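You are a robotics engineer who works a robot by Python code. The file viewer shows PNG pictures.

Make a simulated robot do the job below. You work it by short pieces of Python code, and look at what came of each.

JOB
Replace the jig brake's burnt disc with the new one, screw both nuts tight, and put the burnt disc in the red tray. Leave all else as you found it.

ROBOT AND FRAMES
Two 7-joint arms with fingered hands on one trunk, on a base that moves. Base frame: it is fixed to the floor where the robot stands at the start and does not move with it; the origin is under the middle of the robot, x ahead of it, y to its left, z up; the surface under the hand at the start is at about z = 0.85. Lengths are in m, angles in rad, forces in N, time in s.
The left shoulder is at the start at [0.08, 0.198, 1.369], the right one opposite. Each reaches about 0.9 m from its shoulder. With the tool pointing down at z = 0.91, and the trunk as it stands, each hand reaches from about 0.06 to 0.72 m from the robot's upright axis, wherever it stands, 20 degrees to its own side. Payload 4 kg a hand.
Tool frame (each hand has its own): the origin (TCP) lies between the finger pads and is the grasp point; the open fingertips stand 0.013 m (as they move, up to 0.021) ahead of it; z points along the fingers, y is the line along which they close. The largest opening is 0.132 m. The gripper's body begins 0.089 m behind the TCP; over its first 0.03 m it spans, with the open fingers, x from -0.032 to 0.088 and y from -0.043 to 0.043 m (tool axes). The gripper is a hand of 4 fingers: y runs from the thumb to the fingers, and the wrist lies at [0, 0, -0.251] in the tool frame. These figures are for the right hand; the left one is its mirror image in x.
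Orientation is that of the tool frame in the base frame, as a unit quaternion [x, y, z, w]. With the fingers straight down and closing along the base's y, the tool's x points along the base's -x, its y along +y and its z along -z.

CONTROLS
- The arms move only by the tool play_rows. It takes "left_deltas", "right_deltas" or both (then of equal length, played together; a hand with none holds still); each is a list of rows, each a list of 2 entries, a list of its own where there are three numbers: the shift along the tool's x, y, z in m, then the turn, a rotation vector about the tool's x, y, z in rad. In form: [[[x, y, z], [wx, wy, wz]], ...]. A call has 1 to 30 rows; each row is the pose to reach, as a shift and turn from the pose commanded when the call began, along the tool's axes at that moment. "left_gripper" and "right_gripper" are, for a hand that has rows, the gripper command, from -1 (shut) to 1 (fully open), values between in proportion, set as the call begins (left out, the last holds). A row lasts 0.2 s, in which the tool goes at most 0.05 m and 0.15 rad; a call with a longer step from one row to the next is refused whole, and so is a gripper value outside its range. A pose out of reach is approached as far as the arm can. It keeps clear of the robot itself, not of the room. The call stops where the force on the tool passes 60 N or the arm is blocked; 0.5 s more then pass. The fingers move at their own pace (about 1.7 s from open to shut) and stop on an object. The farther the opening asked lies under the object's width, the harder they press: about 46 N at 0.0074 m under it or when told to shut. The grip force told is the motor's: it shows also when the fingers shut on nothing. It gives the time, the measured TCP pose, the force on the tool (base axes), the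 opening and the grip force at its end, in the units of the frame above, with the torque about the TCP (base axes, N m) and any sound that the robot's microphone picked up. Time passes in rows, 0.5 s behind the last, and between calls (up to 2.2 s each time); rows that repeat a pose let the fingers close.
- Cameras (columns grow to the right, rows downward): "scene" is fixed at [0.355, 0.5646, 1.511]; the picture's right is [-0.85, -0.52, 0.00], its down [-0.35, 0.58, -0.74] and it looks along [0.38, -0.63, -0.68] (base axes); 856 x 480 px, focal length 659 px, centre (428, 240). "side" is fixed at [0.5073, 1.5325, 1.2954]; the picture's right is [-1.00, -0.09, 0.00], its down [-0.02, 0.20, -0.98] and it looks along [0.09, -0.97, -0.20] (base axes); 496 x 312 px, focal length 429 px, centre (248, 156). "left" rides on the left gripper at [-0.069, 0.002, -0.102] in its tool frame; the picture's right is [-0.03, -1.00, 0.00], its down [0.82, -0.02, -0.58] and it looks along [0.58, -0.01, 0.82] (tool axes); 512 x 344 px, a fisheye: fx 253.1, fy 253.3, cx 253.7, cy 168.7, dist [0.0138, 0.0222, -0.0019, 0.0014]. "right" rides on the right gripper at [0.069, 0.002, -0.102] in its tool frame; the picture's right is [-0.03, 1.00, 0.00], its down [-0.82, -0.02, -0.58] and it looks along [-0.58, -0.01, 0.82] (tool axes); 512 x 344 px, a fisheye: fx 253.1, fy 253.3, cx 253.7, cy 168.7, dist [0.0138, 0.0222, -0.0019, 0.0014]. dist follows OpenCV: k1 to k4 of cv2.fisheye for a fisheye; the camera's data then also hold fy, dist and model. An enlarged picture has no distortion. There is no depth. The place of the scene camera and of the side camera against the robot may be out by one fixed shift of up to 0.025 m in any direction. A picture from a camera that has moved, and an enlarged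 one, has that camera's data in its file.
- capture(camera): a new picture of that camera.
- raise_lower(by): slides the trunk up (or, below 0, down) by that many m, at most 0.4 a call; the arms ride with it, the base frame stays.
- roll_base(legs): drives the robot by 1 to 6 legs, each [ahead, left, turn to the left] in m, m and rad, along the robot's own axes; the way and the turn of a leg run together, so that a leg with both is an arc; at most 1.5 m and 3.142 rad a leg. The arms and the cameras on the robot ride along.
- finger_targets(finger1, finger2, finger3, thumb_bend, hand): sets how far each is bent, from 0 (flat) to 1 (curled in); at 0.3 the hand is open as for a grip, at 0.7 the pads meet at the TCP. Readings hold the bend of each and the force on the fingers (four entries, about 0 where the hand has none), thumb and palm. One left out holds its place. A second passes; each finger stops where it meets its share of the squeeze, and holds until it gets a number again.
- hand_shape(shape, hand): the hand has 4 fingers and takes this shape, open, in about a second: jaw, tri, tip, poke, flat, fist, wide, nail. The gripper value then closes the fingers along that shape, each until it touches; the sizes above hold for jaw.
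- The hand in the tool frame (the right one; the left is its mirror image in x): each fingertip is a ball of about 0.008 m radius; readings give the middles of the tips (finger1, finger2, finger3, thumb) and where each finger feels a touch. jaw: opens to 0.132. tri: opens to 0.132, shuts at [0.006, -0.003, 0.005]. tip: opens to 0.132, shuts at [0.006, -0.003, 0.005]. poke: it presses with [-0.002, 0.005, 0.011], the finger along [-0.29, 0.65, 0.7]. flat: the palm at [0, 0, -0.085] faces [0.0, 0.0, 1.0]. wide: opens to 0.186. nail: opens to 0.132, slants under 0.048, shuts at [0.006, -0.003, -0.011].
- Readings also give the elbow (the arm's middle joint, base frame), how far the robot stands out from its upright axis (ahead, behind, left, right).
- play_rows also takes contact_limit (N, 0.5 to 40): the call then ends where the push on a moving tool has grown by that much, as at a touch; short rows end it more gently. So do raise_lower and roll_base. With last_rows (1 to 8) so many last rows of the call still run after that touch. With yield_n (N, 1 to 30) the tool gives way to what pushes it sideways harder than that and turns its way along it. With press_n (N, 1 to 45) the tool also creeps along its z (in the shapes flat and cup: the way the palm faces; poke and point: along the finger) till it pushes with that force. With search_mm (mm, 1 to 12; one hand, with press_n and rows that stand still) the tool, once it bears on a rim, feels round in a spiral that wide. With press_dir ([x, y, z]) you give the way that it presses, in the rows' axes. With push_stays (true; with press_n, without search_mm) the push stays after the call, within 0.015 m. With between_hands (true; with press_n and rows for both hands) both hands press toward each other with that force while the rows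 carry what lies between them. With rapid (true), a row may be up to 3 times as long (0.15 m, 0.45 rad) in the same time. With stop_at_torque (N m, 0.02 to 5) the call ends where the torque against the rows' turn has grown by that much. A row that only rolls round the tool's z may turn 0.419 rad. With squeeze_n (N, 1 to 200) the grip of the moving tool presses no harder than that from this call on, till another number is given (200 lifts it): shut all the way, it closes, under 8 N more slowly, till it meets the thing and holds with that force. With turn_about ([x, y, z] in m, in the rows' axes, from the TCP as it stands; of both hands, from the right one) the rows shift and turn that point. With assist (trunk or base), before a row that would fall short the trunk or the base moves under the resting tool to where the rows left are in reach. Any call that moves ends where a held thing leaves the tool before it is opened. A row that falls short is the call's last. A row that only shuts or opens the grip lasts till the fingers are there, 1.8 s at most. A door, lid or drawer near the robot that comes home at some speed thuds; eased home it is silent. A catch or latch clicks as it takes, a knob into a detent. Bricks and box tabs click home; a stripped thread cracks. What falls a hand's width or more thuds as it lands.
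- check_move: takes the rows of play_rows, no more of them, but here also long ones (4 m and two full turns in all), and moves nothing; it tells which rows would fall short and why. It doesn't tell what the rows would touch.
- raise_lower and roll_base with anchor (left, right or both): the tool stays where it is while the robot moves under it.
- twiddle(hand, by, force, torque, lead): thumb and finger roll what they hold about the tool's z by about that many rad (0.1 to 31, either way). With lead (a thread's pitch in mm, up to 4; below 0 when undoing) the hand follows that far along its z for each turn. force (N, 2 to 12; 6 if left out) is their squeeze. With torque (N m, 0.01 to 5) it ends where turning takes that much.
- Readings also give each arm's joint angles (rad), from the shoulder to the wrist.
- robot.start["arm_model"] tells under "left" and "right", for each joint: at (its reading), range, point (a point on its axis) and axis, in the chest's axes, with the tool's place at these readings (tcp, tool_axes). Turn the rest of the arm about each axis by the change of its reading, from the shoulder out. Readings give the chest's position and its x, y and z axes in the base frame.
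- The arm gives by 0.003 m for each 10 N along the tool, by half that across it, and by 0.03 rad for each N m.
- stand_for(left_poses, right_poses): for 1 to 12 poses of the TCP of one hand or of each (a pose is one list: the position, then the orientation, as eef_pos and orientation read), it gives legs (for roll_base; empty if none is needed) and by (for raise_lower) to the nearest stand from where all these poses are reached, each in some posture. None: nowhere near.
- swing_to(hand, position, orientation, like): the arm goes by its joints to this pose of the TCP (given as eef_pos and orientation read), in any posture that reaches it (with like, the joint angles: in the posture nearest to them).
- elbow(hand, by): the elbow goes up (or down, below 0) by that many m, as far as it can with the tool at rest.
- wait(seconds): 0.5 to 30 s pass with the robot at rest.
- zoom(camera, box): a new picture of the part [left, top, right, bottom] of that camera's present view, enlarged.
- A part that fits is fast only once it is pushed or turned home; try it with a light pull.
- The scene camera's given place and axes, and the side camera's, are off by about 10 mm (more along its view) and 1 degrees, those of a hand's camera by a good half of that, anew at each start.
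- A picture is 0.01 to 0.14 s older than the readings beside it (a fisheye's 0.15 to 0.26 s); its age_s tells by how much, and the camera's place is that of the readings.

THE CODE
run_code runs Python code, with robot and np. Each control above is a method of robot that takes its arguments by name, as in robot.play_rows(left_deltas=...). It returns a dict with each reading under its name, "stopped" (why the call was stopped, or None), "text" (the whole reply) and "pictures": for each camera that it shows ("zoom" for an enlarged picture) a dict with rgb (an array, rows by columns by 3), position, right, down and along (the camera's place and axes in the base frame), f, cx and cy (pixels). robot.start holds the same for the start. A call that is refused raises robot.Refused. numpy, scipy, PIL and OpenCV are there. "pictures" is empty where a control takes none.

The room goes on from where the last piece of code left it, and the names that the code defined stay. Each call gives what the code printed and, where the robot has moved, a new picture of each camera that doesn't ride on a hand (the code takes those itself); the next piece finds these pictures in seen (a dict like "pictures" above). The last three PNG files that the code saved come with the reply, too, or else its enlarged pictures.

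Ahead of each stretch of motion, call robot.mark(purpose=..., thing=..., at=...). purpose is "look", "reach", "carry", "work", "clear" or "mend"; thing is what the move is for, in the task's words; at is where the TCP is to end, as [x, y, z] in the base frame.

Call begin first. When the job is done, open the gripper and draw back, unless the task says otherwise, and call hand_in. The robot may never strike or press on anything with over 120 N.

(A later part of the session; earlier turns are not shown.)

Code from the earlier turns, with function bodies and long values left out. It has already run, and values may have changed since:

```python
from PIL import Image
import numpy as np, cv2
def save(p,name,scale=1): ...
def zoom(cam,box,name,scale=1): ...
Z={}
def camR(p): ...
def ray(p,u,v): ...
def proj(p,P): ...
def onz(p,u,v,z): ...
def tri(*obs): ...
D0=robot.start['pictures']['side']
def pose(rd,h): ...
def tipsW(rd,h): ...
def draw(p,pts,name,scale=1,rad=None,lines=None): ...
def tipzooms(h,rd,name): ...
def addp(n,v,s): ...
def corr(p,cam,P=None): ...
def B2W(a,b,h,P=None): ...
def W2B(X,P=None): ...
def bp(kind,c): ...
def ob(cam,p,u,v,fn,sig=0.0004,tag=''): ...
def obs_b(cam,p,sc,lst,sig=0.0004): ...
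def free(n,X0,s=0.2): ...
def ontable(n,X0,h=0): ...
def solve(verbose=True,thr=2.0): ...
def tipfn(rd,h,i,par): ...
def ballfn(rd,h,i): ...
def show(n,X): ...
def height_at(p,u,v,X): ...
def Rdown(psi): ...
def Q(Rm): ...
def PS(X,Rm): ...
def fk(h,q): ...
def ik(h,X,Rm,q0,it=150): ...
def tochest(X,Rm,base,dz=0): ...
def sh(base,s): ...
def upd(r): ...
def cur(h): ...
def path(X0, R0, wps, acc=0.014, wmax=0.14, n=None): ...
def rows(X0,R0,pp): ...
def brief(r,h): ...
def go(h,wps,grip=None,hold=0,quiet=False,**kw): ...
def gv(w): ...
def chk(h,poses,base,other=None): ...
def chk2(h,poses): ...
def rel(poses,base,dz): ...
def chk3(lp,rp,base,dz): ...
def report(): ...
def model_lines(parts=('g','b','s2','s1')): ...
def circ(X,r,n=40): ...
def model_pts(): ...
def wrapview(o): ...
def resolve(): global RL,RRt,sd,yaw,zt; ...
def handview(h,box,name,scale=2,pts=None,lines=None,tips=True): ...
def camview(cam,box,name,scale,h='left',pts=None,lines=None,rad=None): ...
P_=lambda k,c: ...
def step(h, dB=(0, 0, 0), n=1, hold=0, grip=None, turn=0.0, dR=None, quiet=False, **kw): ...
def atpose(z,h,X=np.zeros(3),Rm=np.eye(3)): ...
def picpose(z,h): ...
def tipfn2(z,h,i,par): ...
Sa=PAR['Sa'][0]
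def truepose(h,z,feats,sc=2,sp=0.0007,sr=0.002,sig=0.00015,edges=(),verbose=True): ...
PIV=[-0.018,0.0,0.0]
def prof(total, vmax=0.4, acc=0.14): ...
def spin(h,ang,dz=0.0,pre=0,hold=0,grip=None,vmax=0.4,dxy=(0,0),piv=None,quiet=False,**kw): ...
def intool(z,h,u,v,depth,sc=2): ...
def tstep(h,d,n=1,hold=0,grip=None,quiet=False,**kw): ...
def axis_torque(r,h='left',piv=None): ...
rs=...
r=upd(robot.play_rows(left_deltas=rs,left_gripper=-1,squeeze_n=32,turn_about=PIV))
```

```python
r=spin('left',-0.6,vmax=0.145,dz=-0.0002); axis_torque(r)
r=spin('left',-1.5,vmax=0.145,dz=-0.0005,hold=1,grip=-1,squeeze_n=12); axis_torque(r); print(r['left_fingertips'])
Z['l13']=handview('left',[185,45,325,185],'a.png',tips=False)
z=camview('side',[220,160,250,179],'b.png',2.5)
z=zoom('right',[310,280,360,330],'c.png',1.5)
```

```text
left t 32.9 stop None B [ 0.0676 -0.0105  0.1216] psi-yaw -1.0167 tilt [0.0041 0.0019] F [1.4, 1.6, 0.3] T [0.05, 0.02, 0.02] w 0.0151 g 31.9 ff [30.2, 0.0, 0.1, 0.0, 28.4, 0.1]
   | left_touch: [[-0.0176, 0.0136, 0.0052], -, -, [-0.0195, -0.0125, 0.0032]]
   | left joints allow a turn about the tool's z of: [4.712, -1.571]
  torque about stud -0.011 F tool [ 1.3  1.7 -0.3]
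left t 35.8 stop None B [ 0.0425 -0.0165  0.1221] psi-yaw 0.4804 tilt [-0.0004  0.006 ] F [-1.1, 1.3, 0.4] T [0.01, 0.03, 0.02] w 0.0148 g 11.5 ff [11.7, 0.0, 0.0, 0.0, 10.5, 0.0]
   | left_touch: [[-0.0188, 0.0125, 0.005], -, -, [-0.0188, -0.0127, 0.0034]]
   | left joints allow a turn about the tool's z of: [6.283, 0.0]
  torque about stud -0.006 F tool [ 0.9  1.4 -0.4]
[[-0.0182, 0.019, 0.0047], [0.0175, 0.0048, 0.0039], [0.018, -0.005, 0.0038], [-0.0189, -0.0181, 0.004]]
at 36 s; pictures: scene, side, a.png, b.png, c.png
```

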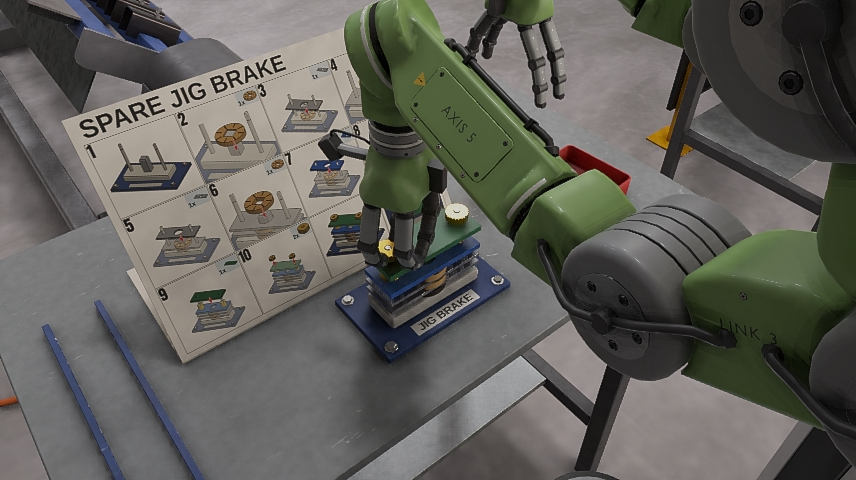

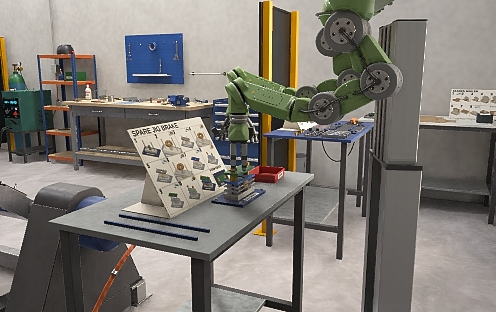

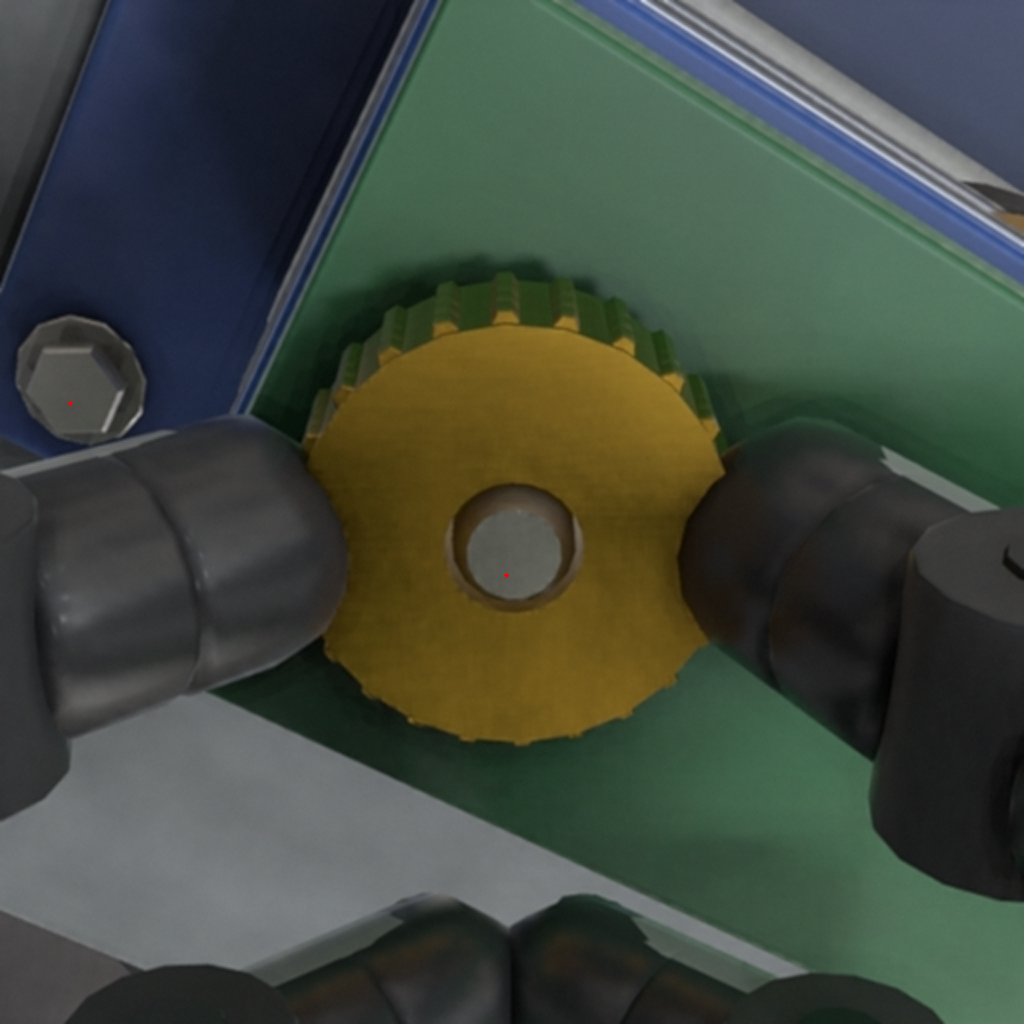

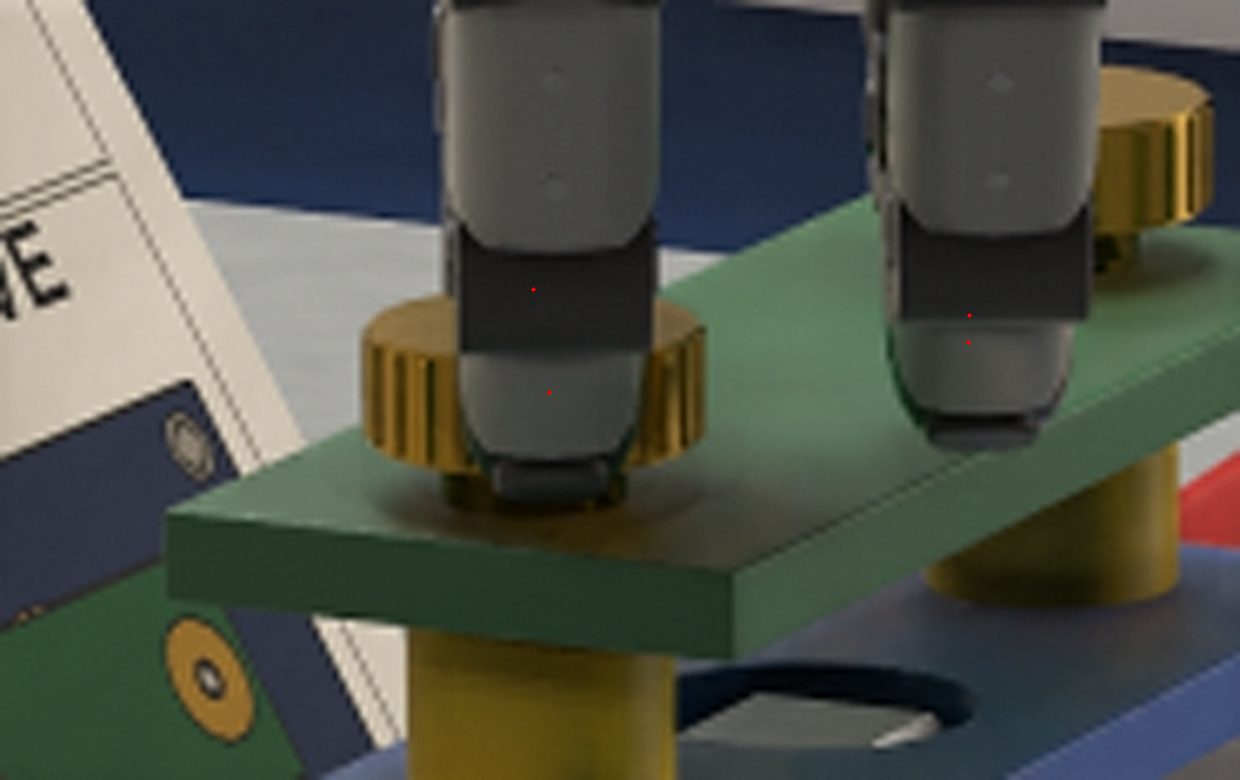

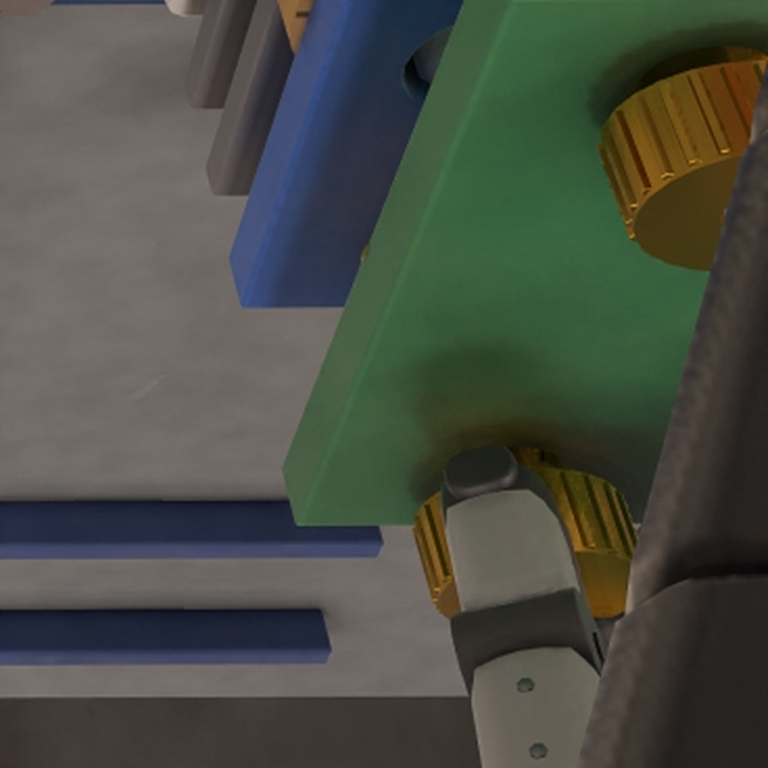

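```python
def warp_to(src,dst):
    k=dst['f']/src['f']; M=np.array([[k,0,dst['cx']-k*src['cx']+0.5*k-0.5],[0,k,dst['cy']-k*src['cy']+0.5*k-0.5]])
    return cv2.warpAffine(np.ascontiguousarray(src['rgb']),M,(dst['rgb'].shape[1],dst['rgb'].shape[0]),flags=cv2.INTER_CUBIC)
def nutcmp(name='a.png',box=[220,158,260,183]):
    z=robot.zoom(camera='side',box=box)['pictures']['zoom']; w=warp_to(Z['sd2'],z)
    im=np.vstack([w,z['rgb']]); Image.fromarray(im).resize((im.shape[1]*2,im.shape[0]*2),Image.LANCZOS).save(name)
    c=corr(z,'side'); print('px per mm (x2)',(proj(c,B2W(Sa,0,0.11))-proj(c,B2W(Sa,0,0.111)))[0,1]*2)
    return z,w
z,w=nutcmp()
c=corr(z,'side'); u0,v0=proj(c,B2W(Sa,0,0.115))[0]; print(u0,v0)
for name,im in [('old',w),('new',z['rgb'])]:
    im=im.astype(float); gold=(im[...,0]-im[...,2])/(im.sum(2)+30)
    col=gold[int(v0-45):int(v0+45),int(u0-46):int(u0-38)].mean(1); rg=(im[...,0]-im[...,1])[int(v0-45):int(v0+45),int(u0-46):int(u0-38)].mean(1)
    print(name,np.round(rg).astype(int))
```

```text
px per mm (x2) 7.115890529931278
159.8192863322367 138.33691717839673
old [ -1   0   1   1   1   1   1   1   0   0   0   0   0   0   0   0   0   0   0   0   0   0   2   4   8  12  17  21  24  26  27  27  27  27  26  27  28  28  29
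  31  31  31  31  30  29  29  28  28  27  27  26  27  26  26  26  26  26  26  25  25  26  26  26  25  24  24  24  24  23  22  21  17  14   7   2  -3  -7 -10
 -11 -11 -10 -10  -9  -8  -8  -7  -7  -6  -6  -6]
new [  0   1   1   1   0   0   0   0   0   0   0   0   1   1   0   0   0   0   0  -1  -1   0   3   8  14  20  23  25  25  26  26  25  25  25  26  28  30  32  32
  31  30  29  28  28  28  28  28  28  28  28  28  28  28  28  28  27  27  27  27  28  28  28  28  28  29  28  28  28  27  26  22  14   3  -7 -13 -16 -16 -15
 -14 -11  -9  -8  -6  -6  -6  -5  -5  -5  -5  -6]
at 36 s; pictures: a.png
```

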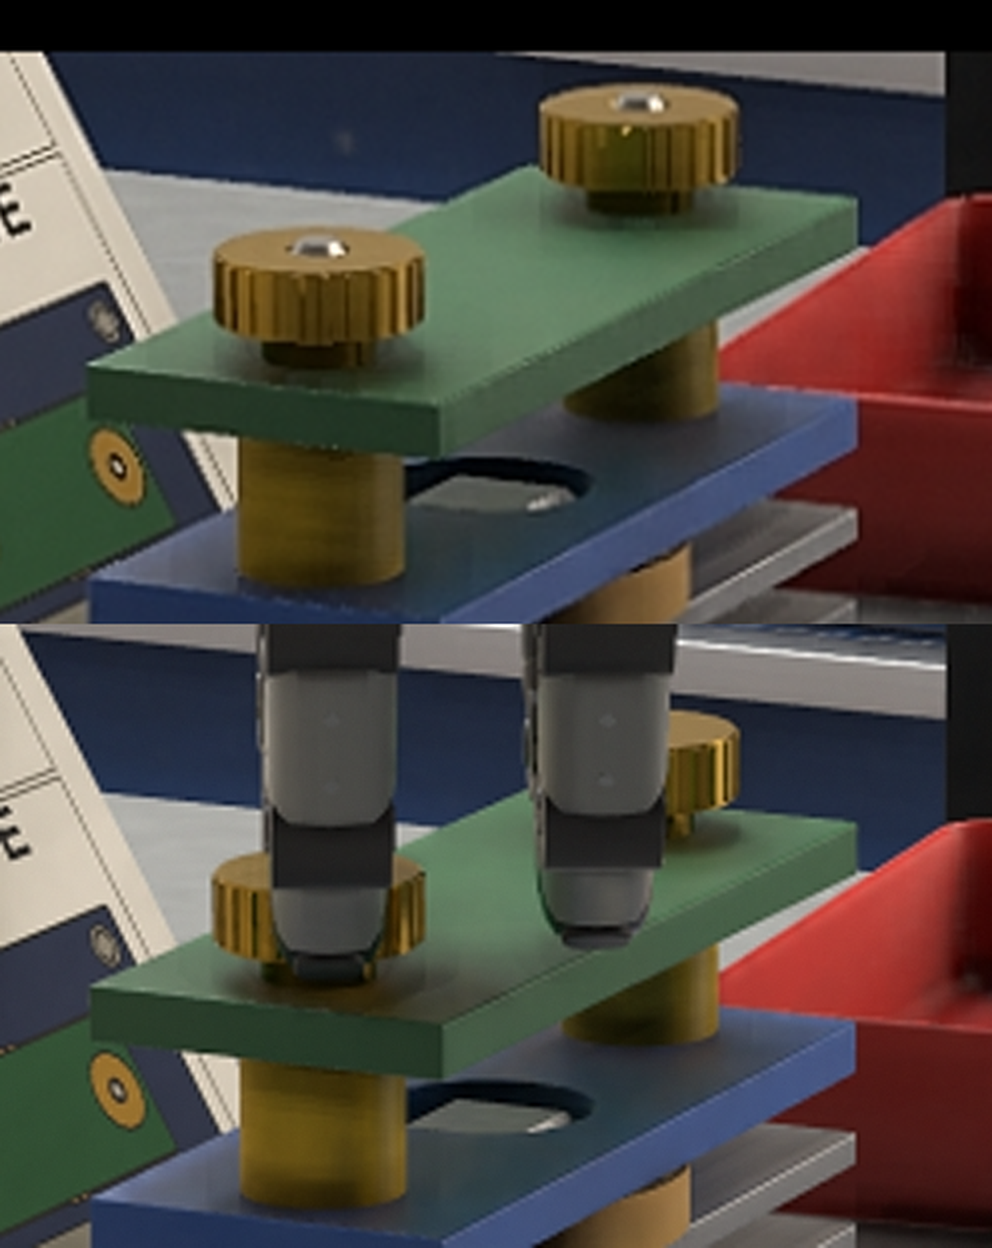

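```python
s=intool(Z['l13'],'left',514,553,0.0017); print(s)
d=np.array([s[0]-0.0003,s[1],0.0])
a=prof(6.0)
rs=[[[0,0,0],[0,0,0]]]*2+[[list(map(float,d*k)),[0,0,float(t)]] for k,t in ((0.25,0.03),(0.75,0.12),(1,0.26))]
a=0.26+prof(5.75,0.41,0.2)
rs+=[[list(map(float,d)),[0,0,float(t)]] for t in a]; rs+=[rs[-1]]
print(len(rs))
r=upd(robot.play_rows(left_deltas=rs,left_gripper=gv(0.038))); brief(r,'left')
Z['l14']=handview('left',[185,75,325,215],'a.png',tips=False)
```

```text
[-0.0193  0.0006  0.0017]
22
left t 41.4 stop None B [0.053  0.0021 0.1224] psi-yaw 0.7512 tilt [-0.0028  0.0035] F [-1.1, 0.5, 0.5] T [-0.03, -0.02, 0.02] w 0.0396 g 0.1 ff [0.0, 0.0, 0.0, 0.1, 0.0, 0.1]
   | left joints allow a turn about the tool's z of: [0.349, -6.109]
at 41 s; pictures: scene, side, a.png
```

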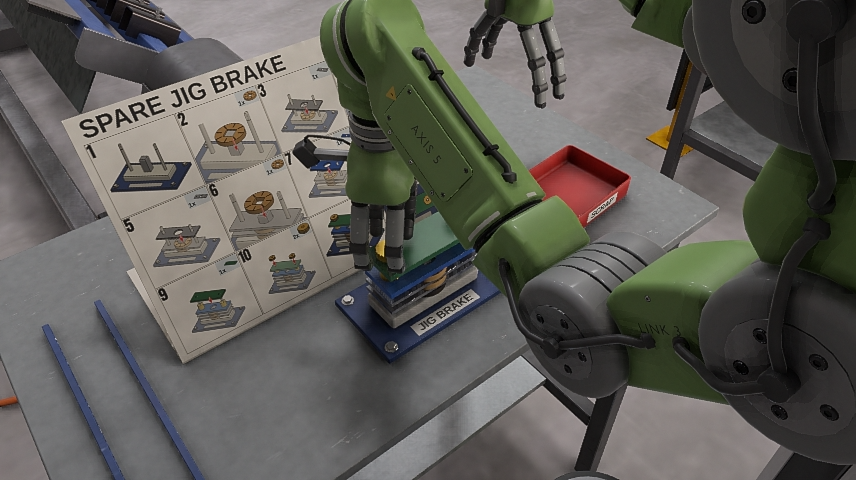

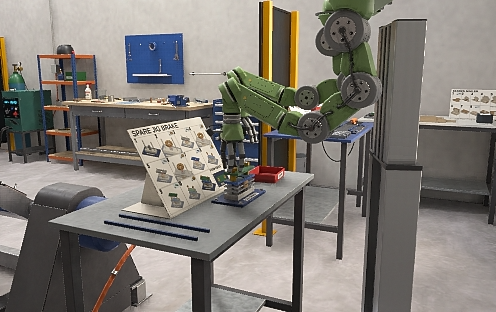

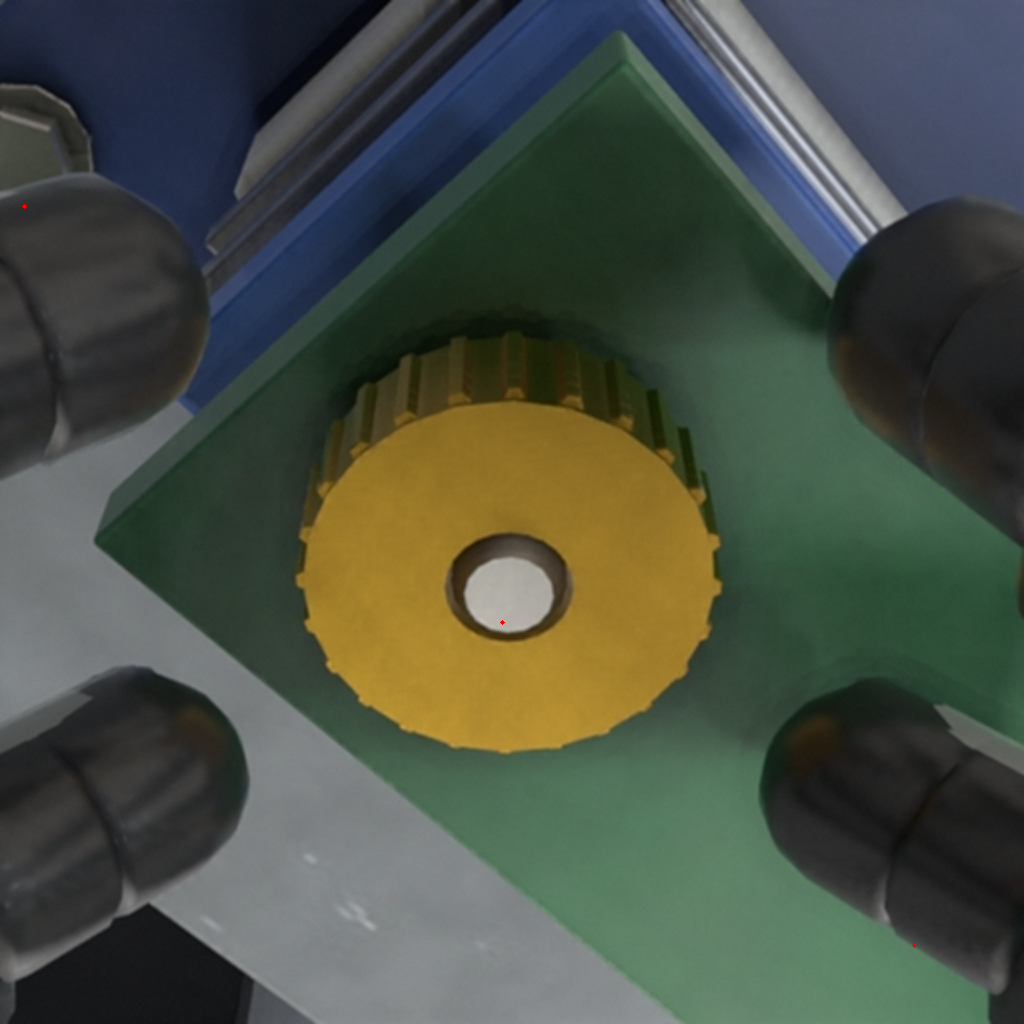

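```python
print(intool(Z['l14'],'left',509,595,0.002))
r=tstep('left',[0,0,0.0],hold=7,grip=-1,squeeze_n=20); print(r['left_fingertips'])
Z['l15']=handview('left',[185,75,325,215],'b.png',tips=False)
def roll(h,ang,dz=0.0,pre=0,hold=0,grip=None,vmax=0.41,acc=0.2,d0=(0,0,0),quiet=False,**kw):
    a=prof(ang,vmax,acc); d0=np.array(d0,float)
    rs=[[list(map(float,d0)),[0,0,0]]]*pre+[[[float(d0[0]),float(d0[1]),float(d0[2]+dz*t/ang)],[0,0,float(t)]] for t in a]; rs+=[rs[-1]]*hold
    k={h+'_deltas':rs}
    if grip is not None: k[h+'_gripper']=float(grip)
    r=upd(robot.play_rows(**k,**kw))
    if not quiet: brief(r,h)
    return r
try: r=roll('left',-5.9,dz=-0.0011)
except robot.Refused as e:
    print('refused',e); r=roll('left',-5.9)
print(r['left_fingertips'])
Z['l16']=handview('left',[185,75,325,215],'c.png',tips=False)
z,w=nutcmp()
```

```text
[0.0004 0.0004 0.002 ]
left t 44.8 stop None B [0.0519 0.0007 0.1223] psi-yaw 0.7551 tilt [-0.0051  0.005 ] F [-5.9, -1.8, 0.2] T [0.01, 0.03, 0.03] w 0.0003 g 19.9 ff [0.0, 13.9, 13.1, 0.1, 0.1, 0.0]
   | left_touch: [-, [0.0129, 0.0007, 0.0029], [0.0127, -0.0009, 0.0044], -]
   | left joints allow a turn about the tool's z of: [0.349, -6.109]
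[[-0.0178, 0.0034, 0.0054], [0.0182, 0.0018, 0.0027], [0.0177, -0.0027, 0.0042], [-0.02, -0.002, 0.0031]]
left t 48.6 stop None B [ 0.0518 -0.0002  0.1244] psi-yaw 0.3783 tilt [-0.002 -0.002] F [-6.2, 2.8, 2.8] T [0.04, 0.01, -0.04] w 0.0003 g 20.2 ff [0.0, 0.0, 0.0, 0.1, 0.0, 0.0]
   | left joints allow a turn about the tool's z of: [6.283, -0.175]
[[-0.0178, 0.0035, 0.006], [0.0182, 0.0018, 0.0027], [0.0184, -0.0036, 0.0042], [-0.02, -0.002, 0.0031]]
px per mm (x2) 7.115890529931278
at 49 s; pictures: scene, side, b.png, c.png, a.png
```

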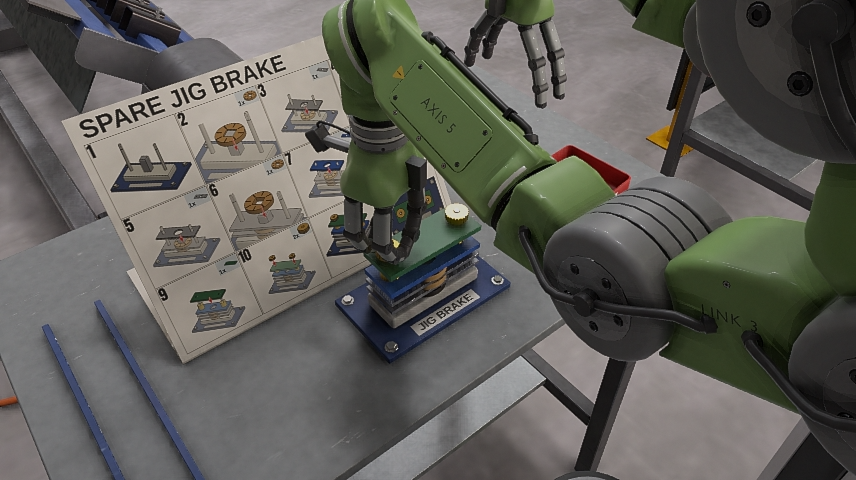

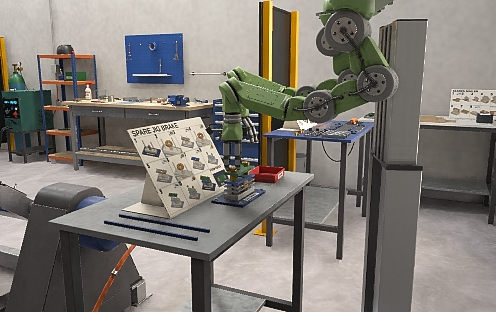

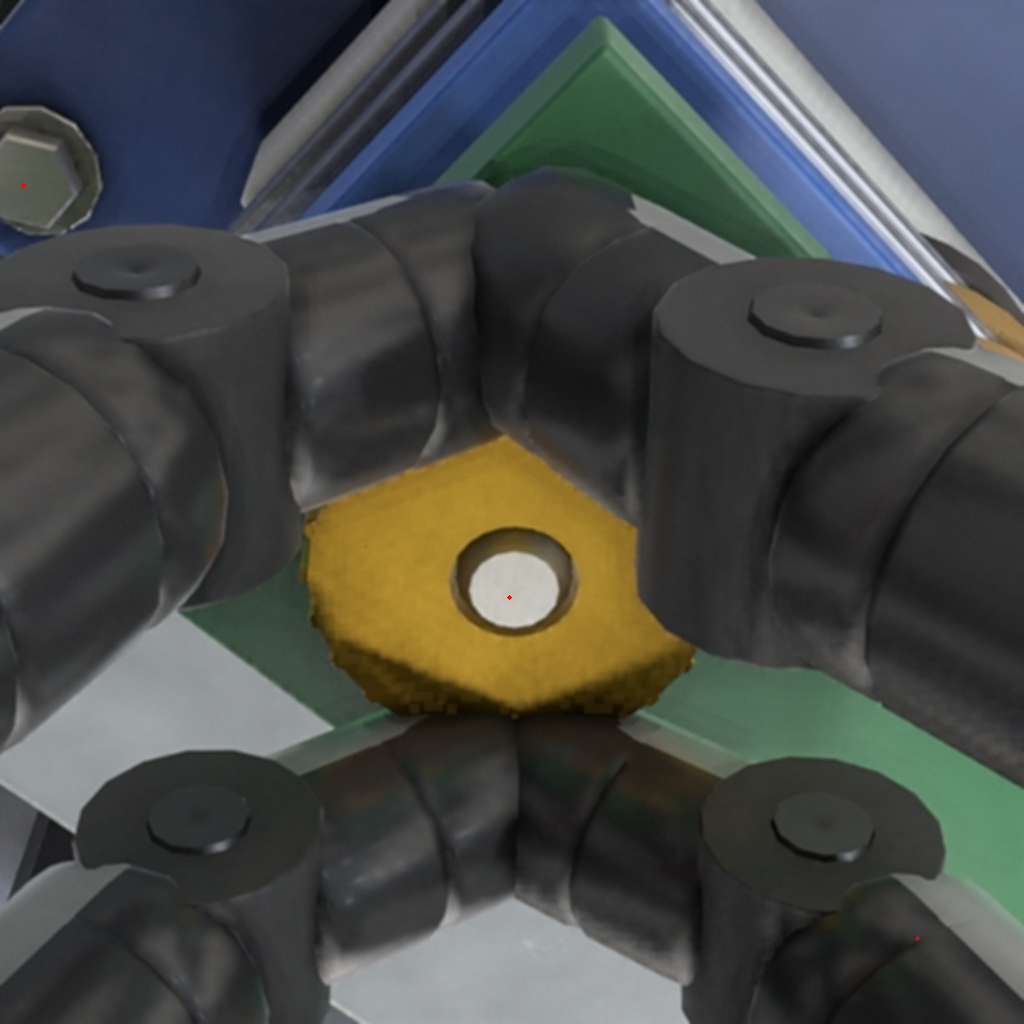

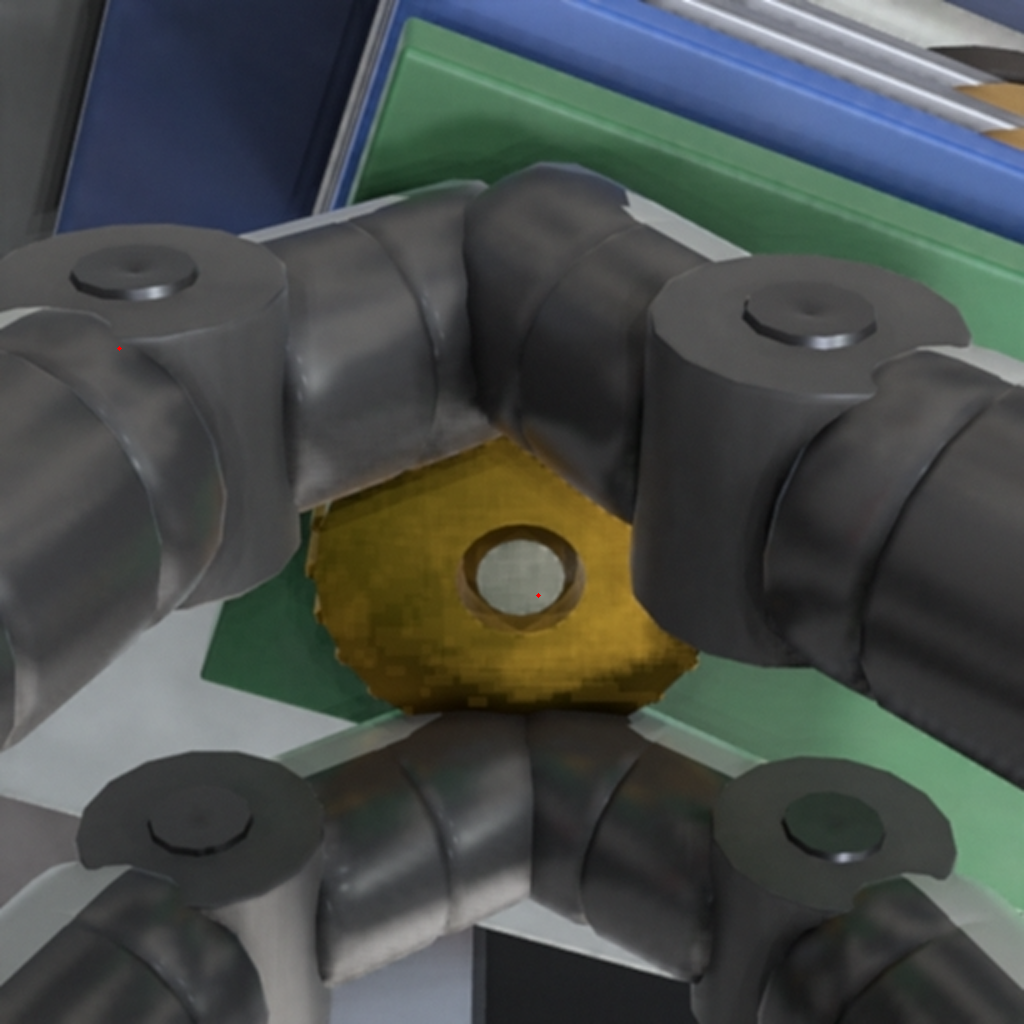

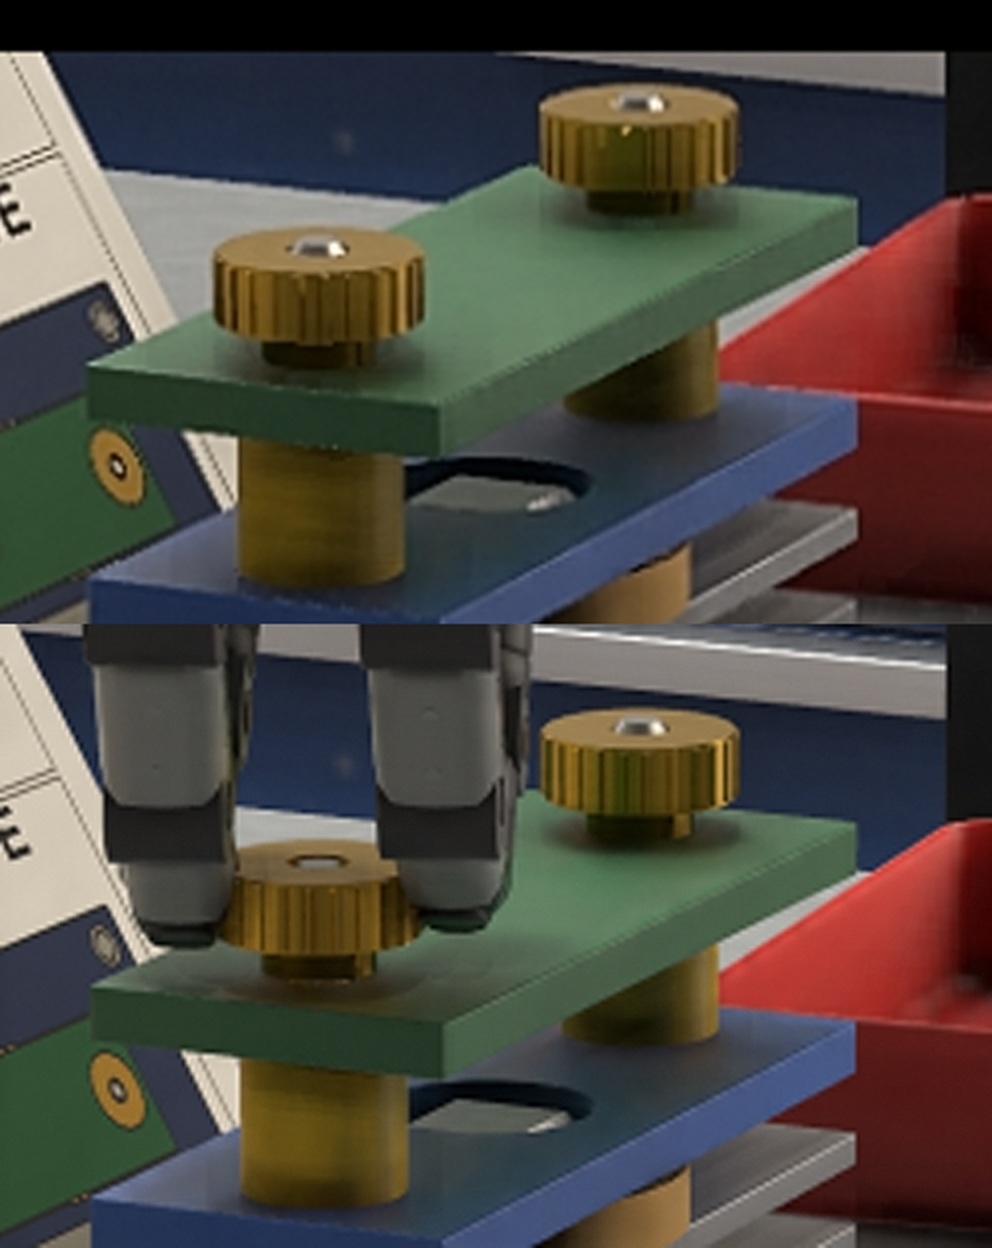

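```python
def nut_h(side):
    X=B2W({'L':1,'R':-1}[side]*Sa,0,0.12); u,v=proj(corr(D0,'side'),X)[0]
    z=robot.zoom(camera='side',box=[int(u-20),int(v-13),int(u+20),int(v+12)])['pictures']['zoom']; c=corr(z,'side')
    im=z['rgb'].astype(float); u0=int(proj(c,X)[0,0]); rg=(im[...,0]-im[...,1])[:,u0-8:u0+9].mean(1); rb=(im[...,0]-im[...,2])[:,u0-8:u0+9].mean(1)
    m=(rg>13)&(rb>25); idx=np.where(m)[0]
    if len(idx)==0: return None,z
    top=idx[0]; d=X-c['position']; d[2]=0; d/=np.linalg.norm(d)
    return height_at(c,u0,top,X+0.014*d),z
print('nut top',nut_h('L')[0],'R',nut_h('R')[0])
def undo_stroke(side,back=0.0008,lead=0.002):
    roll('left',5.9,dz=back,pre=2,grip=gv(0.024),quiet=True)
    r=roll('left',-5.9,dz=-lead,pre=4,hold=1,grip=-1,squeeze_n=14,quiet=True)
    X,Rm=pose(r,'left'); hh=nut_h(side)[0]
    print('t',r['time'],r['stopped'],'B',W2B(X),'F',r['left_force'],'Tz',r['left_ft_torque'][2],'nut top',hh and round(hh,4),[l for l in r['text'].split('\n') if 'sound' in l or 'heard' in l])
    return r,hh
undo_stroke('L',back=0.0035)
for i in range(2): undo_stroke('L')
Z['l16']=handview('left',[185,75,325,215],'c.png',tips=False)
z,w=nutcmp()
```

```text
nut top 0.12051302876519554 R 0.11878484887325413
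t 59.5 None B [0.0521 0.0006 0.1206] F [-5.8, 2.7, -0.1] Tz -0.03 nut top 0.1216 []
t 70.7 None B [0.0521 0.0007 0.1223] F [-2.9, -1.0, -1.8] Tz -0.03 nut top 0.1228 []
t 81.7 None B [0.0537 0.0021 0.1223] F [-2.4, -1.0, -0.5] Tz 0.0 nut top 0.1239 []
px per mm (x2) 7.115890529931278
at 82 s; pictures: scene, side, c.png, a.png
```

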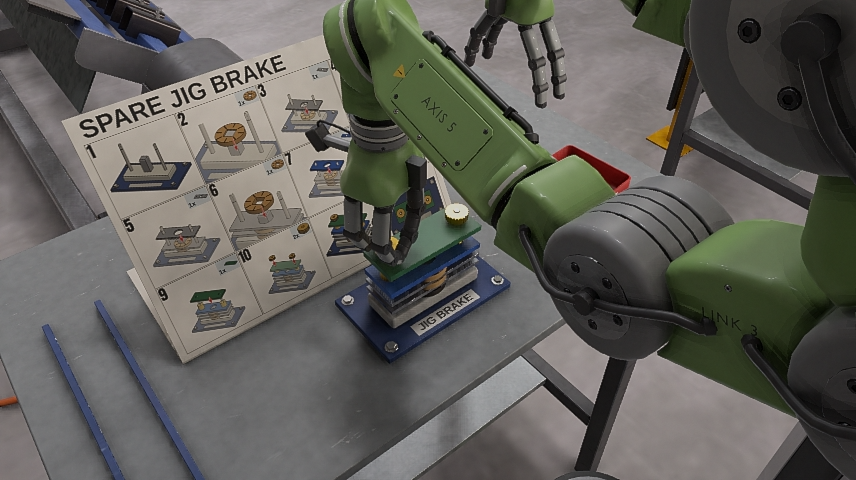

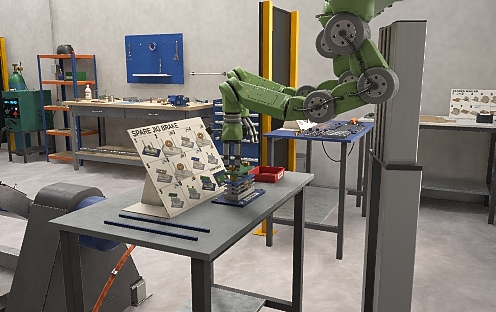

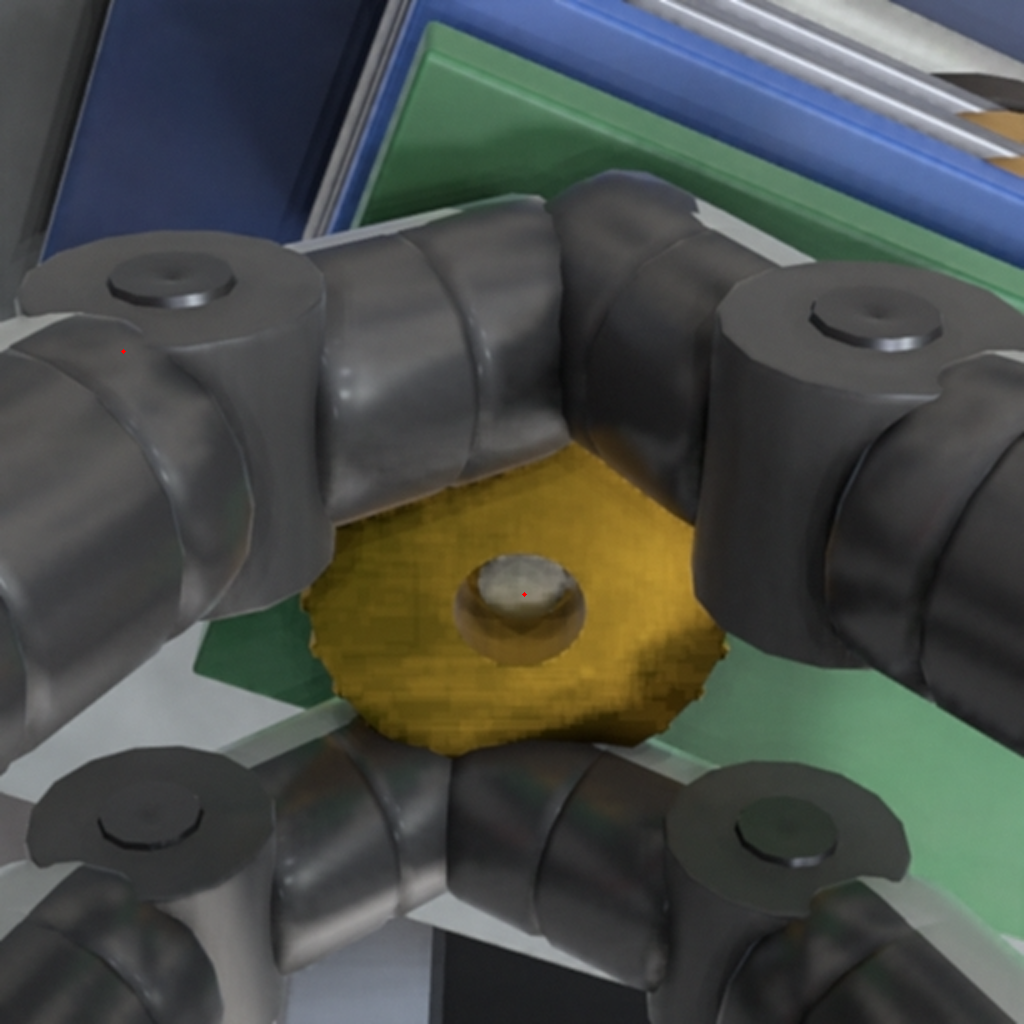

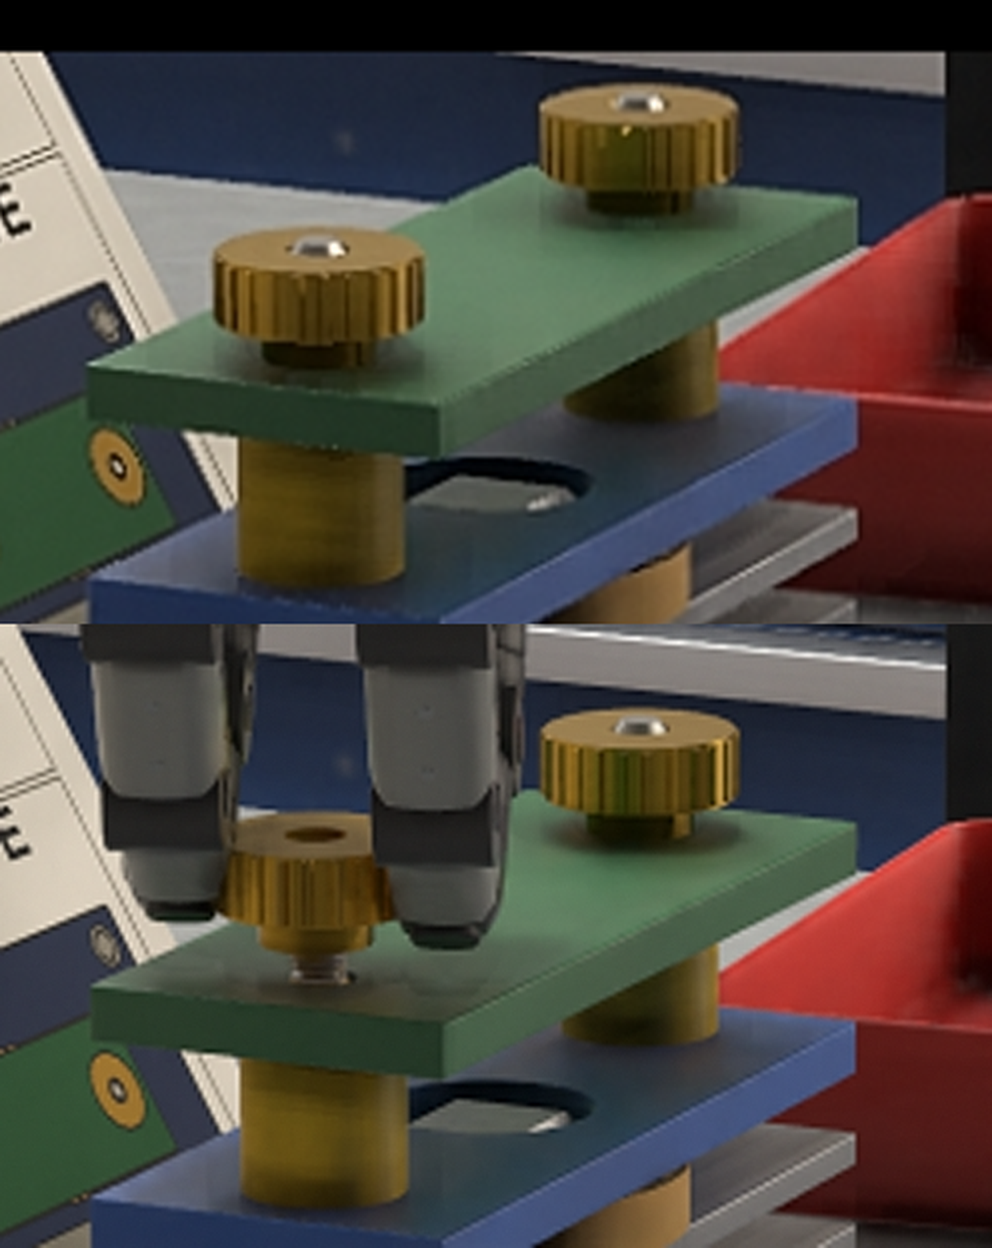

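```python
def undo_stroke(side,back=0.0008,lead=0.002,sq=20):
    roll('left',5.9,dz=back,pre=2,grip=gv(0.022),quiet=True)
    r=roll('left',-5.9,dz=-lead,pre=3,hold=1,grip=-1,squeeze_n=sq,quiet=True)
    X,Rm=pose(r,'left'); hh=nut_h(side)[0]
    print('t',r['time'],r['stopped'],'B',W2B(X),'F',r['left_force'],'Tz',r['left_ft_torque'][2],'nut top',hh and round(hh,4),'tips y',[t[1] for t in r['left_fingertips']],[l for l in r['text'].split('\n') if 'sound' in l or 'heard' in l])
    return r,hh
prev=0.1239
for i in range(5):
    r,hh=undo_stroke('L')
    if r['stopped'] or hh is None or hh-prev>0.0016 or hh-prev<0.0005: break
    prev=hh
Z['l16']=handview('left',[185,75,325,215],'c.png',tips=False)
z,w=nutcmp(box=[220,154,260,179])
```

```text
t 91.6 None B [0.0514 0.002  0.1268] F [-0.9, 1.3, -0.9] Tz -0.01 nut top 0.1256 tips y [0.0054, 0.0009, -0.0054, -0.0011] []
px per mm (x2) 7.115890529931278
at 92 s; pictures: scene, side, c.png, a.png
```

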